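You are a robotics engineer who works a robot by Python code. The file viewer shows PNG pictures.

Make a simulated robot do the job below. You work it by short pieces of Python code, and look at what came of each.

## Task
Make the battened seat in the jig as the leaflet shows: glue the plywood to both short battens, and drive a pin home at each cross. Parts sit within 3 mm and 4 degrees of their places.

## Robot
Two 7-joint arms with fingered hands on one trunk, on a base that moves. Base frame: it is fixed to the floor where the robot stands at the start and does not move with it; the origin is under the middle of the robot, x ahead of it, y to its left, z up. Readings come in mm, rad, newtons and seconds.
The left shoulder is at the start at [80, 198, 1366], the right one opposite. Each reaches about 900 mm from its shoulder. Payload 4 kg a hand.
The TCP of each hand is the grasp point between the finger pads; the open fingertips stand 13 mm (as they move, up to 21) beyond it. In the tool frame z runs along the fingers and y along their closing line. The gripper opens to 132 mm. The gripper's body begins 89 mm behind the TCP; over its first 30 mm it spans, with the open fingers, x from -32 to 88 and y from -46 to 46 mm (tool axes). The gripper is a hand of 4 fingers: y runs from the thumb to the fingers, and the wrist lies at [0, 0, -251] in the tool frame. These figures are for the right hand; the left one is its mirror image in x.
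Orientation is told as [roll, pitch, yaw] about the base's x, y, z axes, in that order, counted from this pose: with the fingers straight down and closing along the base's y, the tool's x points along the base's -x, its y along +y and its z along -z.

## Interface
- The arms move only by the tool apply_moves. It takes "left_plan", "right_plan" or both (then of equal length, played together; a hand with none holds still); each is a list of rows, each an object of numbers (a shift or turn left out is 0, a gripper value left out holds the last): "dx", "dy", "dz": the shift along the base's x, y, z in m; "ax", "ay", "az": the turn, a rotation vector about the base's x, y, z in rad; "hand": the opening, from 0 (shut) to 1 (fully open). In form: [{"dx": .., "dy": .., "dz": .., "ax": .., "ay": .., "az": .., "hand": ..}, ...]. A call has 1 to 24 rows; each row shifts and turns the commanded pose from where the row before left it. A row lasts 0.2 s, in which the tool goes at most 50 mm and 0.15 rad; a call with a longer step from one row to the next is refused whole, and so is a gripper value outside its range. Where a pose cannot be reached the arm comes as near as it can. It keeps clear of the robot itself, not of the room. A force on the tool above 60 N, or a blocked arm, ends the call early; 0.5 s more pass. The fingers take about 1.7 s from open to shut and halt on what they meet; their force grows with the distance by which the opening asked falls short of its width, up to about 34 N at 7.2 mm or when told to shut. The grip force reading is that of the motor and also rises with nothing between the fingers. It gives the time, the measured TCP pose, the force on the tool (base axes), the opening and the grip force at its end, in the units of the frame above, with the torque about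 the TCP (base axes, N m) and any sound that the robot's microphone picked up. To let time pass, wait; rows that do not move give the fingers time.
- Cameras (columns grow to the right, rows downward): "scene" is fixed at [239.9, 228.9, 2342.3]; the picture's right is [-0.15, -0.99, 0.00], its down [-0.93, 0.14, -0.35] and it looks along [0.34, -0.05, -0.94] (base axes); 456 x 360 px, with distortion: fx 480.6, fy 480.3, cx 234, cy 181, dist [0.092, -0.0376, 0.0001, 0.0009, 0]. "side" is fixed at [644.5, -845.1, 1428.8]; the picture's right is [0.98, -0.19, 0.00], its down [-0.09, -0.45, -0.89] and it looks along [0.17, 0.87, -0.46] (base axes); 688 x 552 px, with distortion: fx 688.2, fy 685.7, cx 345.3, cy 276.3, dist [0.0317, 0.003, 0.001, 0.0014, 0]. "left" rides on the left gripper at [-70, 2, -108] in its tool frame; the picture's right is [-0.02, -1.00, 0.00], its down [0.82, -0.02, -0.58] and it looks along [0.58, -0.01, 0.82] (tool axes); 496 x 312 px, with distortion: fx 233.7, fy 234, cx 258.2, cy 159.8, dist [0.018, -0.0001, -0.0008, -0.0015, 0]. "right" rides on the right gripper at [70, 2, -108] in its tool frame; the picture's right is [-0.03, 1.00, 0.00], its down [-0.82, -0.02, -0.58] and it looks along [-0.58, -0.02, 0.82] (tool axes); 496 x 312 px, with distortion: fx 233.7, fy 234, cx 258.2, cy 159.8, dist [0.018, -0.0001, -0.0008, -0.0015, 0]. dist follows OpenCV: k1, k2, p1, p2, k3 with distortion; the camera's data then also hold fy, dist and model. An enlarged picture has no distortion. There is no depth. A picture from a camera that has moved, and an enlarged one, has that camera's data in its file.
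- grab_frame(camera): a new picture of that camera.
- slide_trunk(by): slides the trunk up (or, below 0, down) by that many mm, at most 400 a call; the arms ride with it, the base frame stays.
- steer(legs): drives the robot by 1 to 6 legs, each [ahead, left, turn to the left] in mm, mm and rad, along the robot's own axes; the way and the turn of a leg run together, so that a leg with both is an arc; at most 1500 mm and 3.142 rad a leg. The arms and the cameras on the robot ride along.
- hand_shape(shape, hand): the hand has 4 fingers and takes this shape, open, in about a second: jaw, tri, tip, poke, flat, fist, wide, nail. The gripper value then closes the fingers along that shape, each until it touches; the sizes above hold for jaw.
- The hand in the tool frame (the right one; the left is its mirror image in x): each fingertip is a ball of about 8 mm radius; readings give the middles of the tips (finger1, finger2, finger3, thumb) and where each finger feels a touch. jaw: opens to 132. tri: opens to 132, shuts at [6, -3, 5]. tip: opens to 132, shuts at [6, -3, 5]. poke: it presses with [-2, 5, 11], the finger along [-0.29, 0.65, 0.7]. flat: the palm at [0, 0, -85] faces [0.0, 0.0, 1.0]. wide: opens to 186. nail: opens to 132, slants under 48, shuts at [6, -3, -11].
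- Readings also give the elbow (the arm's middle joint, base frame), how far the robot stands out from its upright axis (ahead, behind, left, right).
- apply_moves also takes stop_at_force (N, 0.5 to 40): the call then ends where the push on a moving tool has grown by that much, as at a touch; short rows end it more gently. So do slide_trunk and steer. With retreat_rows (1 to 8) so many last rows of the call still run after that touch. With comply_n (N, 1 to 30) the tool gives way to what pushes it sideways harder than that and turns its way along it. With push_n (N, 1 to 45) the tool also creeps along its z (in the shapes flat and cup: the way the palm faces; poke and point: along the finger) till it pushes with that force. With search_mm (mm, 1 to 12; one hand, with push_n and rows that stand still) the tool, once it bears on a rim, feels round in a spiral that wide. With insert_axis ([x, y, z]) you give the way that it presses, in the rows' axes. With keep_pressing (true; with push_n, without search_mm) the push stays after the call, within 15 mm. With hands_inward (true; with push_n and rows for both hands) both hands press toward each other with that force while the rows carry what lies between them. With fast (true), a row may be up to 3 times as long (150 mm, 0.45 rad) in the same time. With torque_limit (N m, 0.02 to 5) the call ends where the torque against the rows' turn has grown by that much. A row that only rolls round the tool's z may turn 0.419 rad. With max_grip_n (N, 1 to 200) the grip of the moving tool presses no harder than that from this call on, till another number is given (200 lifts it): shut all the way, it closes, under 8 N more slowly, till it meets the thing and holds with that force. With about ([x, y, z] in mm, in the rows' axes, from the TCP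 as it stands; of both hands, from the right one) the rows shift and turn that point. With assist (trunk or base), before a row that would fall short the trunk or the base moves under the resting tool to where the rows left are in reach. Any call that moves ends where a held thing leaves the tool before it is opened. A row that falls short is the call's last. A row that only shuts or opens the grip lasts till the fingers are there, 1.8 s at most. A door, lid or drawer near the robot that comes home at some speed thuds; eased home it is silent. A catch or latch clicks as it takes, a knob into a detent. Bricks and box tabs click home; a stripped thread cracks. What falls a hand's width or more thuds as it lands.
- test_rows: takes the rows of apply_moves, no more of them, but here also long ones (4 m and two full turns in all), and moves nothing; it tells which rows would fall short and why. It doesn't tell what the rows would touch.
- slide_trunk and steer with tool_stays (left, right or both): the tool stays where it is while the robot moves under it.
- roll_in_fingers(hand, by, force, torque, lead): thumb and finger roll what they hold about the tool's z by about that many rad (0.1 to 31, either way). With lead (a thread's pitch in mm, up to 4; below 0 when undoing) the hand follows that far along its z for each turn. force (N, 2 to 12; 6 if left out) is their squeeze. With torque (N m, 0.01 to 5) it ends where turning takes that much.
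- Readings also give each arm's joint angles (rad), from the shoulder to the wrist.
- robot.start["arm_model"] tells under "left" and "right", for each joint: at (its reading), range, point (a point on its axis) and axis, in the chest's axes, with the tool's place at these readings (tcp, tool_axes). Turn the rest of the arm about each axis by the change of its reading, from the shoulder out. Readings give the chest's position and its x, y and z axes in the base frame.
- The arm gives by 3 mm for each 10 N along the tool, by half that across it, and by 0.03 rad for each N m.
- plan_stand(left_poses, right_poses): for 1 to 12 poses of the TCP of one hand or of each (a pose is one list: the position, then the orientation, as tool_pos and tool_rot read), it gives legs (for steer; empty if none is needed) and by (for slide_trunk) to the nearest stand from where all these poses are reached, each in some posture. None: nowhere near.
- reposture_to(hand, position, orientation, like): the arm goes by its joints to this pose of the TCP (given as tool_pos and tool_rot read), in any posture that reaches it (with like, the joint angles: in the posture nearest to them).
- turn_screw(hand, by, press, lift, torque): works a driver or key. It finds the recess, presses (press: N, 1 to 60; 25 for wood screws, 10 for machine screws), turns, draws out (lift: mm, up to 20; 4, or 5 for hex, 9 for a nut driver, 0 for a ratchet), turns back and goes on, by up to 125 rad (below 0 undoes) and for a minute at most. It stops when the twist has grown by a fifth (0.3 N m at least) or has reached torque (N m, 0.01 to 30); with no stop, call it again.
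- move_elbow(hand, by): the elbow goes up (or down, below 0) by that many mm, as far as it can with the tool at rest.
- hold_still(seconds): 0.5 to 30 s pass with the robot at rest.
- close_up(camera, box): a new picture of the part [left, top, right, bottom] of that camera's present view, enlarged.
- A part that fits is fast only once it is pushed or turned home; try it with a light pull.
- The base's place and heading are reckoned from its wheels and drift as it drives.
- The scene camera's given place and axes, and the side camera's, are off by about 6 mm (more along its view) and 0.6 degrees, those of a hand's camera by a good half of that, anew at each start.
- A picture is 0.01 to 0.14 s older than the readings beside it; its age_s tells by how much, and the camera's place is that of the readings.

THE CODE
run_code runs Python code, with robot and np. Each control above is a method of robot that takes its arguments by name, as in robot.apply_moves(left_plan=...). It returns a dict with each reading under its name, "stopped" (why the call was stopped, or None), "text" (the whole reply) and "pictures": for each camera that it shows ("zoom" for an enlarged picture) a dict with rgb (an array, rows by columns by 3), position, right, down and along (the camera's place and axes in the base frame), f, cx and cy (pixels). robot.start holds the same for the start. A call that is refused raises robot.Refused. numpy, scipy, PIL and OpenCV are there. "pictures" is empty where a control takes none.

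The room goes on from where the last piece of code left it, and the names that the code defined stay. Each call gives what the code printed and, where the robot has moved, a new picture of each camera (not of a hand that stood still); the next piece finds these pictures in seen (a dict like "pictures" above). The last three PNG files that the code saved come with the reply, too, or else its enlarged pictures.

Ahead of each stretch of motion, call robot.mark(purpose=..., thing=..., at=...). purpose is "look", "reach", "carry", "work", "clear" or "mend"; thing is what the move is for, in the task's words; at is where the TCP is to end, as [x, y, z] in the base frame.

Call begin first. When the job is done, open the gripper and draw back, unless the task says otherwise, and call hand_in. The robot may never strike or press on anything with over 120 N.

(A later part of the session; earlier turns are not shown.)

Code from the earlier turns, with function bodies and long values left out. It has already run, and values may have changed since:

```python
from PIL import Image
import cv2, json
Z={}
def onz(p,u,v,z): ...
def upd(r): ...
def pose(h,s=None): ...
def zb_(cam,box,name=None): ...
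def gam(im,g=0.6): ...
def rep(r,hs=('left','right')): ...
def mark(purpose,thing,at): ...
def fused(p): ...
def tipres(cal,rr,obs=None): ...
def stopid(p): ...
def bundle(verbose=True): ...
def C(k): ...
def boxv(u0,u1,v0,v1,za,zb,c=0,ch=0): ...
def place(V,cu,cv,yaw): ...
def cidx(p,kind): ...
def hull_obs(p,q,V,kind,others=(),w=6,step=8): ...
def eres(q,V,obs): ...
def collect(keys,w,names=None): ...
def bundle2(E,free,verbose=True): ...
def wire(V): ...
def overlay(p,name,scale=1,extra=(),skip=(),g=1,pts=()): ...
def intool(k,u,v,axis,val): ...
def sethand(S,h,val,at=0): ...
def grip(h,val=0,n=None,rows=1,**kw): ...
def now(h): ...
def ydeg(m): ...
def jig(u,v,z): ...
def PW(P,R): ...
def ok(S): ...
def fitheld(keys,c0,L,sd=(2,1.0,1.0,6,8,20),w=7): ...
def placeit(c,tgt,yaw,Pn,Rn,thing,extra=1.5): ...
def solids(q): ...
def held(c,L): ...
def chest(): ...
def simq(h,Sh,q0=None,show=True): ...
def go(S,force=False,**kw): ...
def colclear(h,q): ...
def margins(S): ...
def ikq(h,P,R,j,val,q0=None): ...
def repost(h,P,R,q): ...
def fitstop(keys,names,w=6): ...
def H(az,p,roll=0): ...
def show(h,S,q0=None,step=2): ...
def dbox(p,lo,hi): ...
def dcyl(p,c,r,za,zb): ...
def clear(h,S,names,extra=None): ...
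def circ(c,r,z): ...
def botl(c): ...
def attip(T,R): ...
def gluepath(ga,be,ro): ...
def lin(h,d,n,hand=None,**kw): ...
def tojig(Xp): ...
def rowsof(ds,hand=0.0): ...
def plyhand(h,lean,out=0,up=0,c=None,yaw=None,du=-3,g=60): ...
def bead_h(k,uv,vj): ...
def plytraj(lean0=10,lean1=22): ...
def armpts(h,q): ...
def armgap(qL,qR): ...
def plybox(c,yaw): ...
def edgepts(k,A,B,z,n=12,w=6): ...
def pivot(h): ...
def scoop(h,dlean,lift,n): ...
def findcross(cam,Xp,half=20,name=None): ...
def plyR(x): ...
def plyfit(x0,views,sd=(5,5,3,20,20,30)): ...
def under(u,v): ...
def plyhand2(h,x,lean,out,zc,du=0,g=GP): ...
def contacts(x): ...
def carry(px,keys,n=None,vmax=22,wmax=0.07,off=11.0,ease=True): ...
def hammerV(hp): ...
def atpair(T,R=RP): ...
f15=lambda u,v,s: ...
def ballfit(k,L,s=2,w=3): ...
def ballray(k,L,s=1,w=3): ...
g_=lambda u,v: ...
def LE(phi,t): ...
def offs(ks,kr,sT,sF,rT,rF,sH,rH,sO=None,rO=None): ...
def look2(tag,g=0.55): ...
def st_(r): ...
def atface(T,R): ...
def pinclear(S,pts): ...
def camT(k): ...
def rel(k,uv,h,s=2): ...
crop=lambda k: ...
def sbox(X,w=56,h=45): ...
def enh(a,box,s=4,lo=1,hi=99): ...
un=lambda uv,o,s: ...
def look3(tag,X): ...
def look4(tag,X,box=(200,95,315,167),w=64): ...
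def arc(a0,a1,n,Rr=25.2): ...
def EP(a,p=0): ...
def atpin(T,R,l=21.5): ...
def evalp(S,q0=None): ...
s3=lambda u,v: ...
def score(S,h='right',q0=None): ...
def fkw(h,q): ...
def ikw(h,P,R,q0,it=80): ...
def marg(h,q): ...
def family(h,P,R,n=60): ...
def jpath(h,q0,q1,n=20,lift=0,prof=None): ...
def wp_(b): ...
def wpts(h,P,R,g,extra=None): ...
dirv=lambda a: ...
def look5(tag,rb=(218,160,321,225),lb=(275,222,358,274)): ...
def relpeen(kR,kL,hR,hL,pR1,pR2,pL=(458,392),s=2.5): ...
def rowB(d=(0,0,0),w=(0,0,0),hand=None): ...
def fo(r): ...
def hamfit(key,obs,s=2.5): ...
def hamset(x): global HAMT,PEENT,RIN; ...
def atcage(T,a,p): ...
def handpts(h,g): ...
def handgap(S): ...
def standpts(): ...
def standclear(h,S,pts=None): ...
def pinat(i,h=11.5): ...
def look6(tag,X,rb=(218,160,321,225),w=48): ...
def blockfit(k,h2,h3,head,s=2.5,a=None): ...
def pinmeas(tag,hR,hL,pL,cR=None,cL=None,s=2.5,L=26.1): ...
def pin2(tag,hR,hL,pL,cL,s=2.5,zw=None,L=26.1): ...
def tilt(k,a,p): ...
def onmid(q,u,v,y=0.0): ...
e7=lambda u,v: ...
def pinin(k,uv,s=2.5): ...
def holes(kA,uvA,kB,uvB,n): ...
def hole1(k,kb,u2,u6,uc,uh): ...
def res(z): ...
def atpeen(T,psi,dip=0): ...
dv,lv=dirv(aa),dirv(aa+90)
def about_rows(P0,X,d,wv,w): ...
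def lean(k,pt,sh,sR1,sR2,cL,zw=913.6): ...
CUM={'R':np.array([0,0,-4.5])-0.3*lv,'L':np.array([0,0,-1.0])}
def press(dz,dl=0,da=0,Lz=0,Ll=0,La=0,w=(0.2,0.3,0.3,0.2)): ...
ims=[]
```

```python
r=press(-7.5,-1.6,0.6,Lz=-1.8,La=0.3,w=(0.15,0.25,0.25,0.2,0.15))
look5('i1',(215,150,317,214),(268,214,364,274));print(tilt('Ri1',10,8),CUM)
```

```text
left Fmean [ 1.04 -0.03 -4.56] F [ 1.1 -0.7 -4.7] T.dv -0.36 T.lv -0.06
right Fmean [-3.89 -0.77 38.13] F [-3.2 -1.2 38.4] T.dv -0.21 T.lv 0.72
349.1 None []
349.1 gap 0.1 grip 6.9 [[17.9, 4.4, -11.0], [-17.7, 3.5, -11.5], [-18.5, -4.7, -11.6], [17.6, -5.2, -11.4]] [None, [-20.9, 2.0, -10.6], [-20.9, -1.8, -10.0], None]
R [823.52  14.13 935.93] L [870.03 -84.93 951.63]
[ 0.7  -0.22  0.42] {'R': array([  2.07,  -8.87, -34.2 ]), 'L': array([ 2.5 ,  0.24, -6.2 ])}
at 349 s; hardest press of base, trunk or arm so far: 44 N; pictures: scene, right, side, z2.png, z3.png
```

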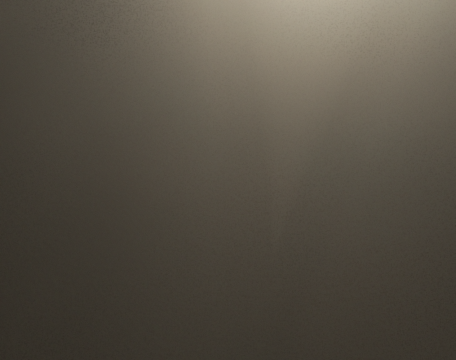

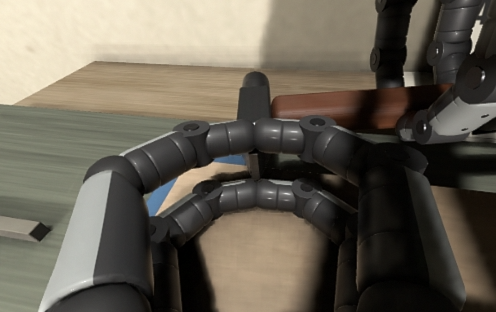

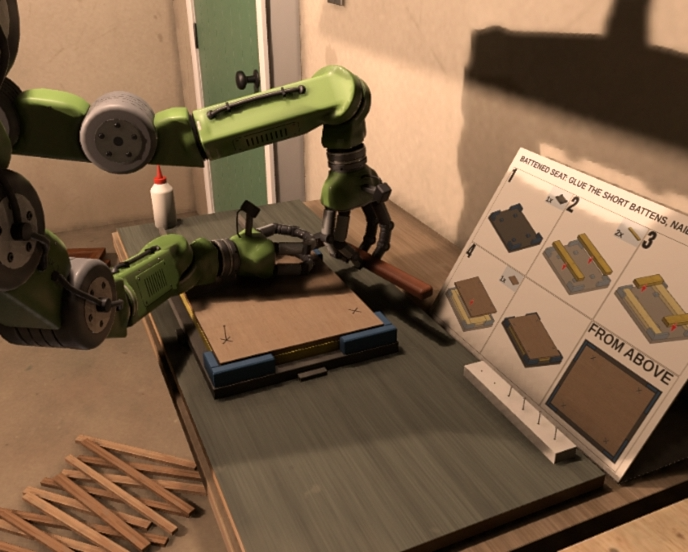

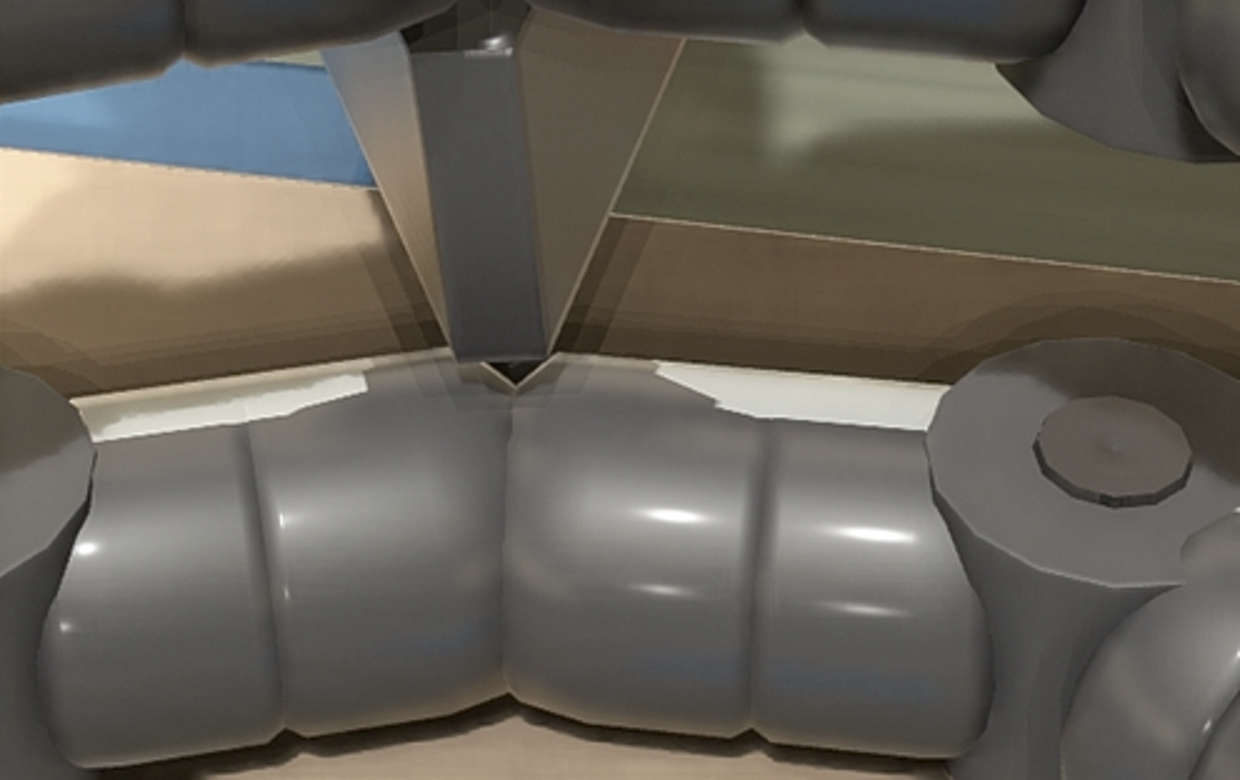

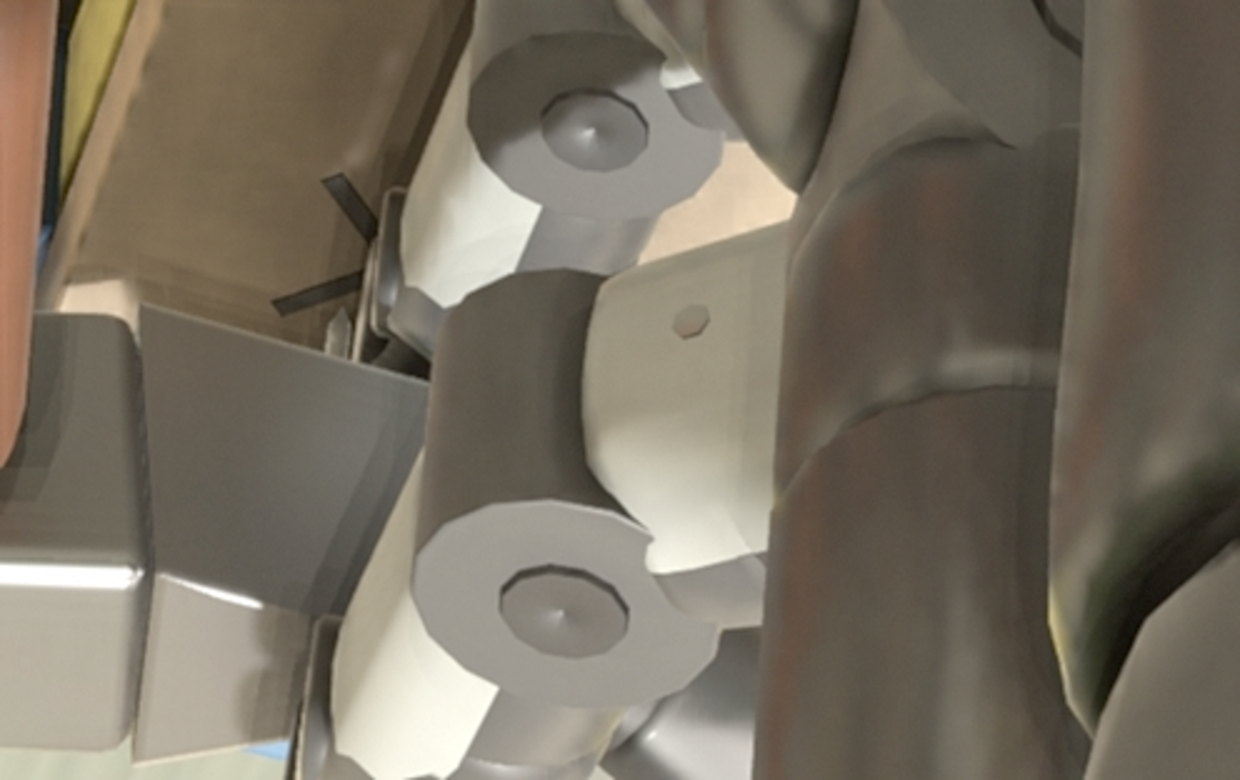

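```python
Z['Li1b']=zb_('left',[275,222,330,262]);Image.fromarray(gam(Z['Li1b']['rgb'],0.6)).resize((1240,780),Image.BICUBIC).save('z3.png')
Z['Ri1b']=zb_('right',[180,130,330,224]);Image.fromarray(gam(Z['Ri1b']['rgb'],0.55)).resize((1240,780),Image.BICUBIC).save('z2.png')
Z['Si1']=zb_('side',sbox(np.array([818,17,922.]),70,56));Image.fromarray(gam(Z['Si1']['rgb'],0.55)).resize((1100,884),Image.BICUBIC).save('z1.png')
print(onz(C('Li1'),*f15(340,312,2.5),914),onz(C('Li1'),*f15(338,355,2.5),914),onz(C('Li1'),*f15(392,262,2.5),913.2))
```

```text
[817.85  20.04 914.  ] [816.75  24.4  914.  ] [815.48  14.81 913.2 ]
at 349 s; hardest press of base, trunk or arm so far: 44 N; pictures: z3.png, z2.png, z1.png
```

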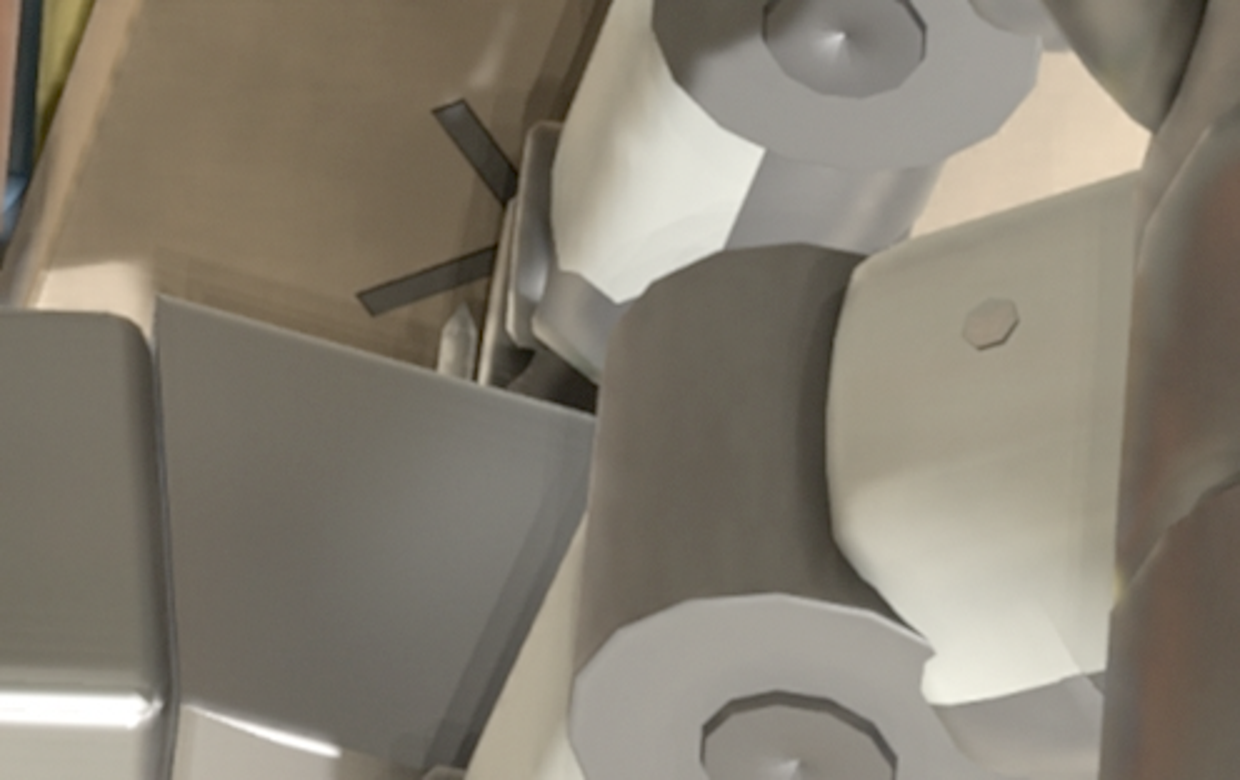

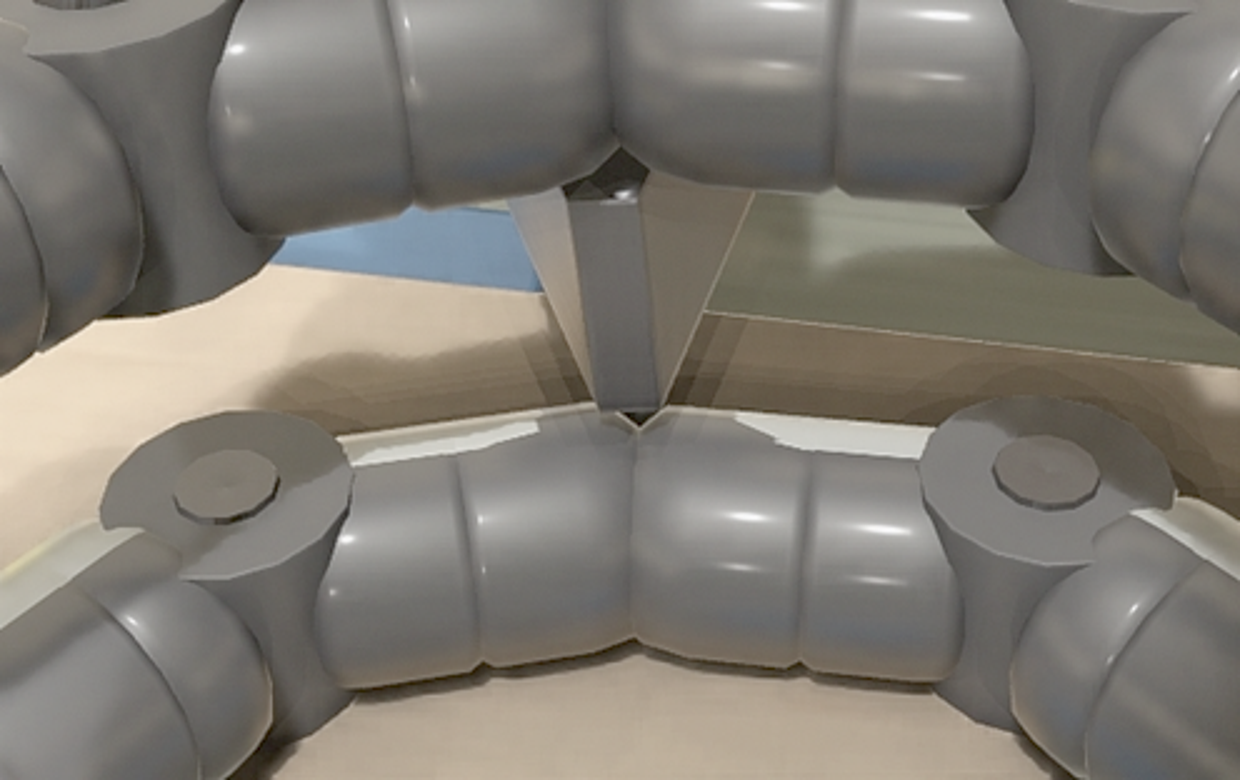

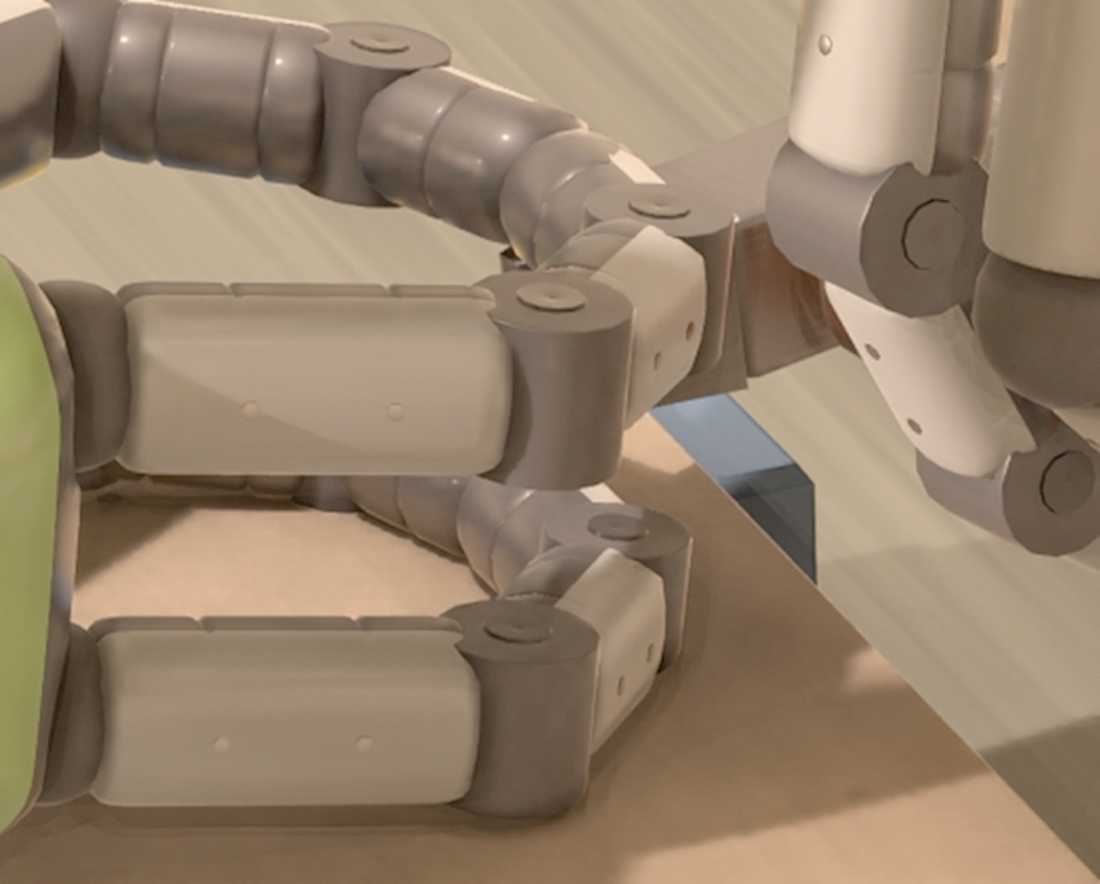

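```python
import linecache
ks=[k for k in linecache.cache if not k.startswith('/')]
print(len(ks),ks[:3],ks[-3:])
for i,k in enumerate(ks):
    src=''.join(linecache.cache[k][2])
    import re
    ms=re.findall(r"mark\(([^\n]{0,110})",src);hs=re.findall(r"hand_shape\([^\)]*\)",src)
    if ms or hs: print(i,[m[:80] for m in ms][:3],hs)
```

```text
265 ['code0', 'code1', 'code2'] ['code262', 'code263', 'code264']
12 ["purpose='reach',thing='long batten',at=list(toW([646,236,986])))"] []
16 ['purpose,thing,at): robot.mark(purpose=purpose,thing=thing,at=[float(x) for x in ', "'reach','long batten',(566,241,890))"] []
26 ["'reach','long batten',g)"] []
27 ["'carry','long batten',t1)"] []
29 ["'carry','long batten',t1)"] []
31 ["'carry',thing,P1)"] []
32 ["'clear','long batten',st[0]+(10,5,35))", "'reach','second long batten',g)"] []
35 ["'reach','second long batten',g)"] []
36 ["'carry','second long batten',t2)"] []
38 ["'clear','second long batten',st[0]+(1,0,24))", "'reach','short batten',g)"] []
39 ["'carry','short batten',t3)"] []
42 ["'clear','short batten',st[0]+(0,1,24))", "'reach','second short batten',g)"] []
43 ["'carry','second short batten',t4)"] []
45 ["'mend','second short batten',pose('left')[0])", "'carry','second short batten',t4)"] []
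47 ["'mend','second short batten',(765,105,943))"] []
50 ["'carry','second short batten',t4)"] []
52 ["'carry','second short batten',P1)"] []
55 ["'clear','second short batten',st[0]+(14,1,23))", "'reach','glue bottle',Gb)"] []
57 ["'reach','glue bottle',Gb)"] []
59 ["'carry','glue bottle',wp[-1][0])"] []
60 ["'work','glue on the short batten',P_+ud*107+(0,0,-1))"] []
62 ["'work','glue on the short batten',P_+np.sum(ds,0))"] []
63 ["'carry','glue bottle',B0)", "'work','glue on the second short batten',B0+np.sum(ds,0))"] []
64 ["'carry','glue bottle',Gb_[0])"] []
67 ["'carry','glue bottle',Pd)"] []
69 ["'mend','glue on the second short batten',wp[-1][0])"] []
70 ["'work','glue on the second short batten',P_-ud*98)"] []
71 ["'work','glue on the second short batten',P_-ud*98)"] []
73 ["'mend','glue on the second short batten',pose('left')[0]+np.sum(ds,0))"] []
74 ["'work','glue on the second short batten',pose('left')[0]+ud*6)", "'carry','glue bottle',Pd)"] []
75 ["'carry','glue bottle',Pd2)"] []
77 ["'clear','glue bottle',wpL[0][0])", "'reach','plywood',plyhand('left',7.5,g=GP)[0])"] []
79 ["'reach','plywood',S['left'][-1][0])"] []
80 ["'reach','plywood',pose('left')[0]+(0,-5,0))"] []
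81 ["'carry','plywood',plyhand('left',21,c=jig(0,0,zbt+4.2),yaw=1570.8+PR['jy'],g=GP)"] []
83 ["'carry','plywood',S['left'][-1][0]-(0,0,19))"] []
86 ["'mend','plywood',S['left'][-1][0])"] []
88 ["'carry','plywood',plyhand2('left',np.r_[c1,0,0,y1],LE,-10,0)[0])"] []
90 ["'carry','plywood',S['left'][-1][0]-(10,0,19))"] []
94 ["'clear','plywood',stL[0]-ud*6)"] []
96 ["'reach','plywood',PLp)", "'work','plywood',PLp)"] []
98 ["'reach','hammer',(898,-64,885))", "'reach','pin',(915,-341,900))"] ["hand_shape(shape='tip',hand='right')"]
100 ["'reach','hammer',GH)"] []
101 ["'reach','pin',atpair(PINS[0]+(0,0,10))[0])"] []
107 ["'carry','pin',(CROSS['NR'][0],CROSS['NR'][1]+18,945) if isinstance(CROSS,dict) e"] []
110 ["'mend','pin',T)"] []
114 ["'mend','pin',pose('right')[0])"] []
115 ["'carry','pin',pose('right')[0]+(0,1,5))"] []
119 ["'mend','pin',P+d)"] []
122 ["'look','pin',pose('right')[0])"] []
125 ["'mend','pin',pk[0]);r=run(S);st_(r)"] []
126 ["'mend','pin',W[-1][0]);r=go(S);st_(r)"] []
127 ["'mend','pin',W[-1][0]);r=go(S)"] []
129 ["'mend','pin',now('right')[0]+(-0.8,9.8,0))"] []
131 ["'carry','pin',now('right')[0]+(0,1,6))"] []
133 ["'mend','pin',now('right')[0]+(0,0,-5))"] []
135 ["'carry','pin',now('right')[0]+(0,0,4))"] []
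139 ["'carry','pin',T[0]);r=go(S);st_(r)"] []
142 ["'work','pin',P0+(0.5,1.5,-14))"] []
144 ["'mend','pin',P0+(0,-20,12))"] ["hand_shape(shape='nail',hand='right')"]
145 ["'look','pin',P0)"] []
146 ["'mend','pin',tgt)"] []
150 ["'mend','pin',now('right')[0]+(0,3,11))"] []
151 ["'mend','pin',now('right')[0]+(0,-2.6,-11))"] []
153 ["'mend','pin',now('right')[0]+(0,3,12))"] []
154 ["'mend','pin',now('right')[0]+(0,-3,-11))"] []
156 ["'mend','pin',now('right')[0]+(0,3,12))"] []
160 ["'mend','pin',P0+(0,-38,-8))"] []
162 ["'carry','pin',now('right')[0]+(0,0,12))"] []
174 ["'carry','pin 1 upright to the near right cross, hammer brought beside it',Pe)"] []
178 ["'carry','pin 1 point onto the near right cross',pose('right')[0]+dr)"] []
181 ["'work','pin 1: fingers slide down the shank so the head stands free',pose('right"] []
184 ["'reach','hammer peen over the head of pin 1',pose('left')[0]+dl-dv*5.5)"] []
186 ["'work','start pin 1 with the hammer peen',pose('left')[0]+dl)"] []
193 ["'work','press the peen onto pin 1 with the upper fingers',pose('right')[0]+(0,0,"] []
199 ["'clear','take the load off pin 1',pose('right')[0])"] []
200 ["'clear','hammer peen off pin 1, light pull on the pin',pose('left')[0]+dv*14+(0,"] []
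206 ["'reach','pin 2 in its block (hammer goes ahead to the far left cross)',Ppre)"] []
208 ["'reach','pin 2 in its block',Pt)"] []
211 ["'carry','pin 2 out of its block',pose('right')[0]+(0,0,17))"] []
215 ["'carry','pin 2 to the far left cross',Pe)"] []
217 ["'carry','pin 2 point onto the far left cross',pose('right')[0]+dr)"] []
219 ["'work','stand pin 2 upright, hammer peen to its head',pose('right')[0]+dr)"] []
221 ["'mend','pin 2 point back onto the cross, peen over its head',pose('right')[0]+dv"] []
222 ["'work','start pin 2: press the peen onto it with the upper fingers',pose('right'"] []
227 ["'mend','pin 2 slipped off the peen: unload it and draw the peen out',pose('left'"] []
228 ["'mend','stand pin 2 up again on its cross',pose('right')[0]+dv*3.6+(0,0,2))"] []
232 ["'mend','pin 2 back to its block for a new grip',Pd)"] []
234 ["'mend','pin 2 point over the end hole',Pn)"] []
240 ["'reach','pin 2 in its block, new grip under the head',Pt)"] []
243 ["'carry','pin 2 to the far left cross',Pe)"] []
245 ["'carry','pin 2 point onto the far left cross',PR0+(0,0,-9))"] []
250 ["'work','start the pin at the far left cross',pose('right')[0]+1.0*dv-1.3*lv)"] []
at 349 s; hardest press of base, trunk or arm so far: 44 N; pictures: none, as the robot has not moved
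```

```python
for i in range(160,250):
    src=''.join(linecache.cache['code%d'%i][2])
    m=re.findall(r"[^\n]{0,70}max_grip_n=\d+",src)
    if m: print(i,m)
print([k for k in Z if k.startswith(('Re','Le'))])
ims=[]
for k in ['Re8','Re14','Re16','Re17','Re18','Re19']:
    q=Z[k];print(k,np.round(q['tips'],1).tolist(),np.round(q['tool'][0],1))
    ims.append(cv2.resize(gam(q['rgb'],0.7)[40:260,110:330],None,fx=2.3,fy=2.3,interpolation=cv2.INTER_CUBIC))
Image.fromarray(np.vstack([np.hstack(ims[:3]),np.hstack(ims[3:])])).save('z2.png')
ims=[]
for k in ['Le8','Le14','Le16','Le17','Le18','Le19']:
    q=Z[k];ims.append(cv2.resize(gam(q['rgb'],0.7)[0:300,60:300],None,fx=2.0,fy=2.0,interpolation=cv2.INTER_CUBIC))
Image.fromarray(np.vstack([np.hstack(ims[:3]),np.hstack(ims[3:])])).save('z3.png')
```

```text
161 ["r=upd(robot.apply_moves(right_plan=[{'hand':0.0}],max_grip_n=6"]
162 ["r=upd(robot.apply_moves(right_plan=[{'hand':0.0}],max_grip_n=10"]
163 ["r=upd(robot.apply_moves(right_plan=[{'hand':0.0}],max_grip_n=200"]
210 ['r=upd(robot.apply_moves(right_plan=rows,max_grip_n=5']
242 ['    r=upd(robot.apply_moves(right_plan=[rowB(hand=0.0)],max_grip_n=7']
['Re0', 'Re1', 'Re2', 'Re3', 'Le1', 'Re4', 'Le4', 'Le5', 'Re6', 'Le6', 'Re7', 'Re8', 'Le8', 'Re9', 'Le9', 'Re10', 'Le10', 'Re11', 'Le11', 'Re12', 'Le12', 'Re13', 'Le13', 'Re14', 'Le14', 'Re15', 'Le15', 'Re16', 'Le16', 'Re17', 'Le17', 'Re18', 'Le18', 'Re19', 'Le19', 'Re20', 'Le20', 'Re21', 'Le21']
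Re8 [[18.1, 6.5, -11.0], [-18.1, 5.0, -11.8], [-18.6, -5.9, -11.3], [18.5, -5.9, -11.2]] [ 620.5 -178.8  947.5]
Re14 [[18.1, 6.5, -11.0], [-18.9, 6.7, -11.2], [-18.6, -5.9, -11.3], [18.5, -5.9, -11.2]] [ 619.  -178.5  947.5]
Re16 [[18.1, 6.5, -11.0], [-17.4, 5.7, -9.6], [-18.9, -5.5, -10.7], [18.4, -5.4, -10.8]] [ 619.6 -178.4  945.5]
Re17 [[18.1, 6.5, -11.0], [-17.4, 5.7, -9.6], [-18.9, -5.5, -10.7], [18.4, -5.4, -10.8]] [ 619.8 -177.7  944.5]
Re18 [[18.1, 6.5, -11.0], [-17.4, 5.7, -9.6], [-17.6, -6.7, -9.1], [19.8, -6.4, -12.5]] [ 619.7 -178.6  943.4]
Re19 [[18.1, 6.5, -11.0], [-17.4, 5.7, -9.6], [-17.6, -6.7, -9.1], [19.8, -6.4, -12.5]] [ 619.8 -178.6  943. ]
at 349 s; hardest press of base, trunk or arm so far: 44 N; pictures: z2.png, z3.png
```

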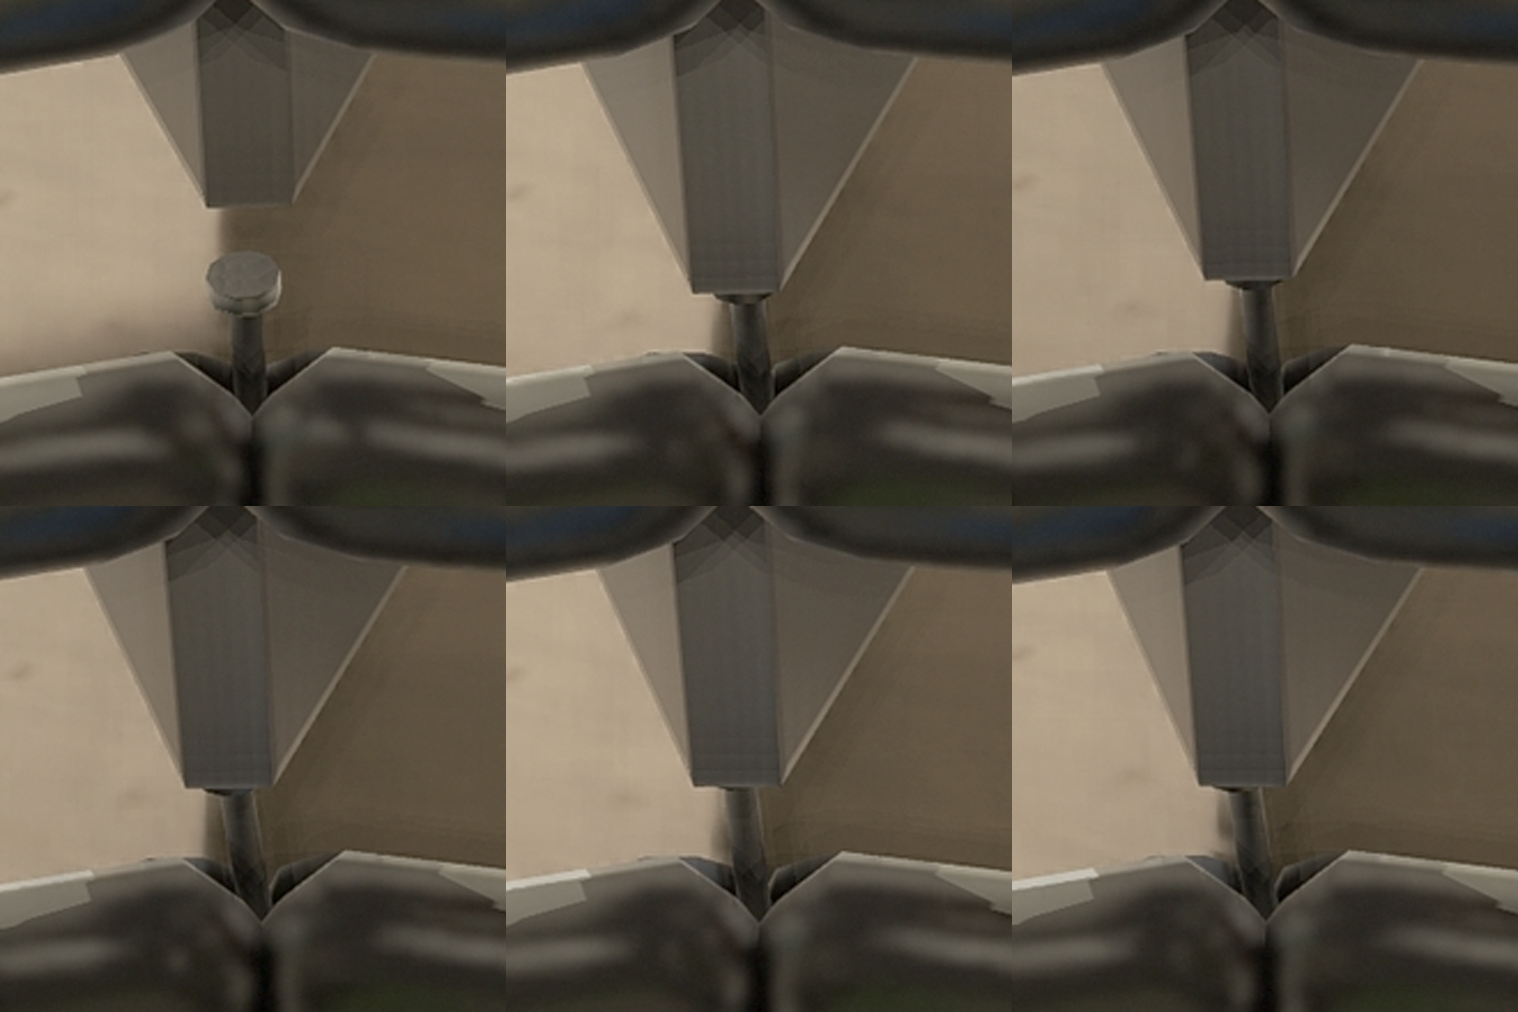

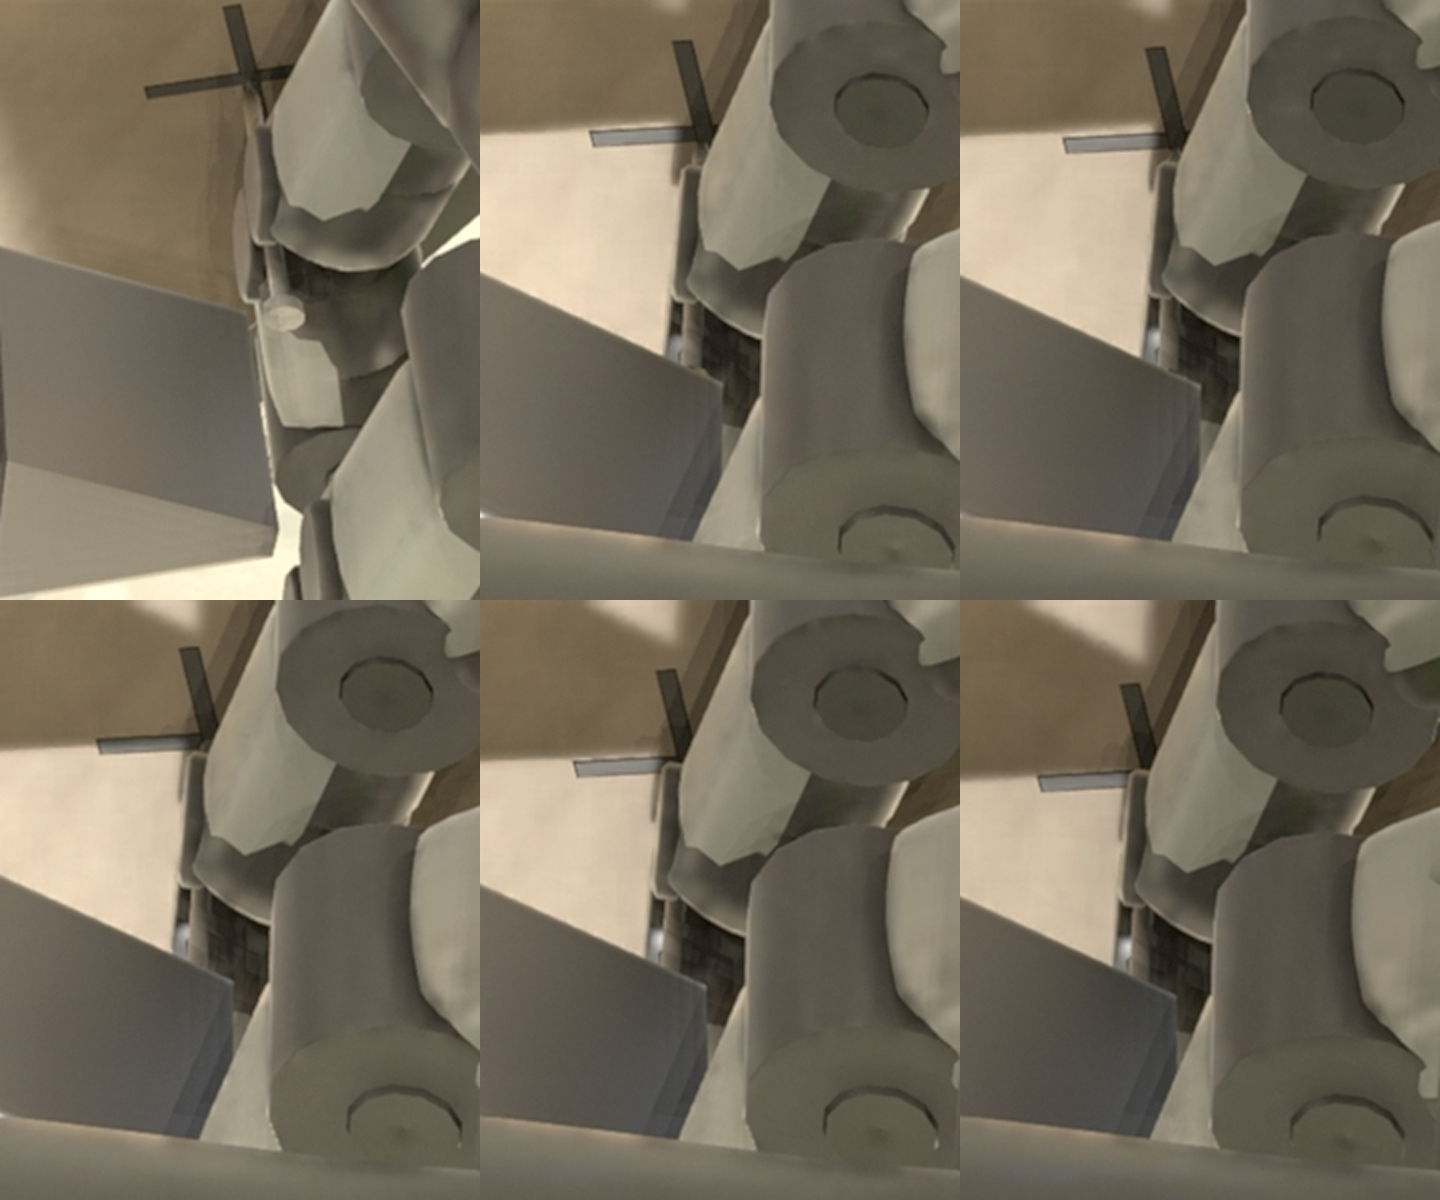

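```python
PL0,RL0=pose('left');PR0,RR0=pose('right')
mark('mend','pin that toppled at the far left cross: take the load off and draw back',PR0-dv*22+(0,0,24))
zz=np.array([0,0,1.])
Rr=[zz*3+lv*1-dv*0.3,zz*6+lv*2-dv*0.7,zz*7+lv*2.3-dv*1,zz*5+lv*1.4-dv*3,zz*5-dv*6,zz*8-dv*7,zz*6-dv*4,zz*3-dv*1]
L=[dv*0.5,dv*2+zz*0.5,dv*4+zz*1,dv*7+zz*2.5,dv*7+zz*6,dv*4+zz*10,dv*2+zz*10,zz*5]
r=upd(robot.apply_moves(left_plan=[rowB(d) for d in L],right_plan=[rowB(d) for d in Rr]));rep(r)
Z['Rj0']=zb_('right',[190,130,330,218]);Image.fromarray(gam(Z['Rj0']['rgb'],0.8)).resize((1240,780),Image.BICUBIC).save('z2.png')
Z['Lj0']=zb_('left',[270,200,400,282]);Image.fromarray(gam(Z['Lj0']['rgb'],0.7)).resize((1240,780),Image.BICUBIC).save('z3.png')
Z['Sj0']=zb_('side',sbox(np.array([815,28,920.]),70,56));Image.fromarray(gam(Z['Sj0']['rgb'],0.6)).resize((1100,884),Image.BICUBIC).save('z1.png')
```

```text
t 351.3 stopped None
left [898.88 -78.38 984.5 ] rpy [  5.79  -4.24 -80.25] F [ 1.02  0.78 -3.  ] T [-0.18, -0.03, -0.01] gap 19.6 grip 33.6 q [-0.211, 0.204, 1.098, 0.525, 0.749, -2.103, 1.11]
right [800.37  10.17 959.1 ] rpy [  -2.06   81.65 -172.15] F [-0.07  0.12 -0.1 ] T [0.01, 0.05, 0.0] gap 0.1 grip 6.9 q [-1.049, -0.215, 0.682, 0.974, 1.377, 1.011, -0.215]
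  > left_touch: [[-18.0, 12.1, 4.3], [17.6, 11.6, 4.2], [18.2, -12.4, 5.4], [-19.4, -12.3, 4.5]]
  > left joints allow a turn about the tool's z of: [4.363, -1.92]
  > right joints allow a turn about the tool's z of: [3.316, -3.142]
  > hardest press of base, trunk or arm so far: 44 N
  > stops so far: 3
at 351 s; hardest press of base, trunk or arm so far: 44 N; pictures: scene, right, left, side, z2.png, z3.png, z1.png
```

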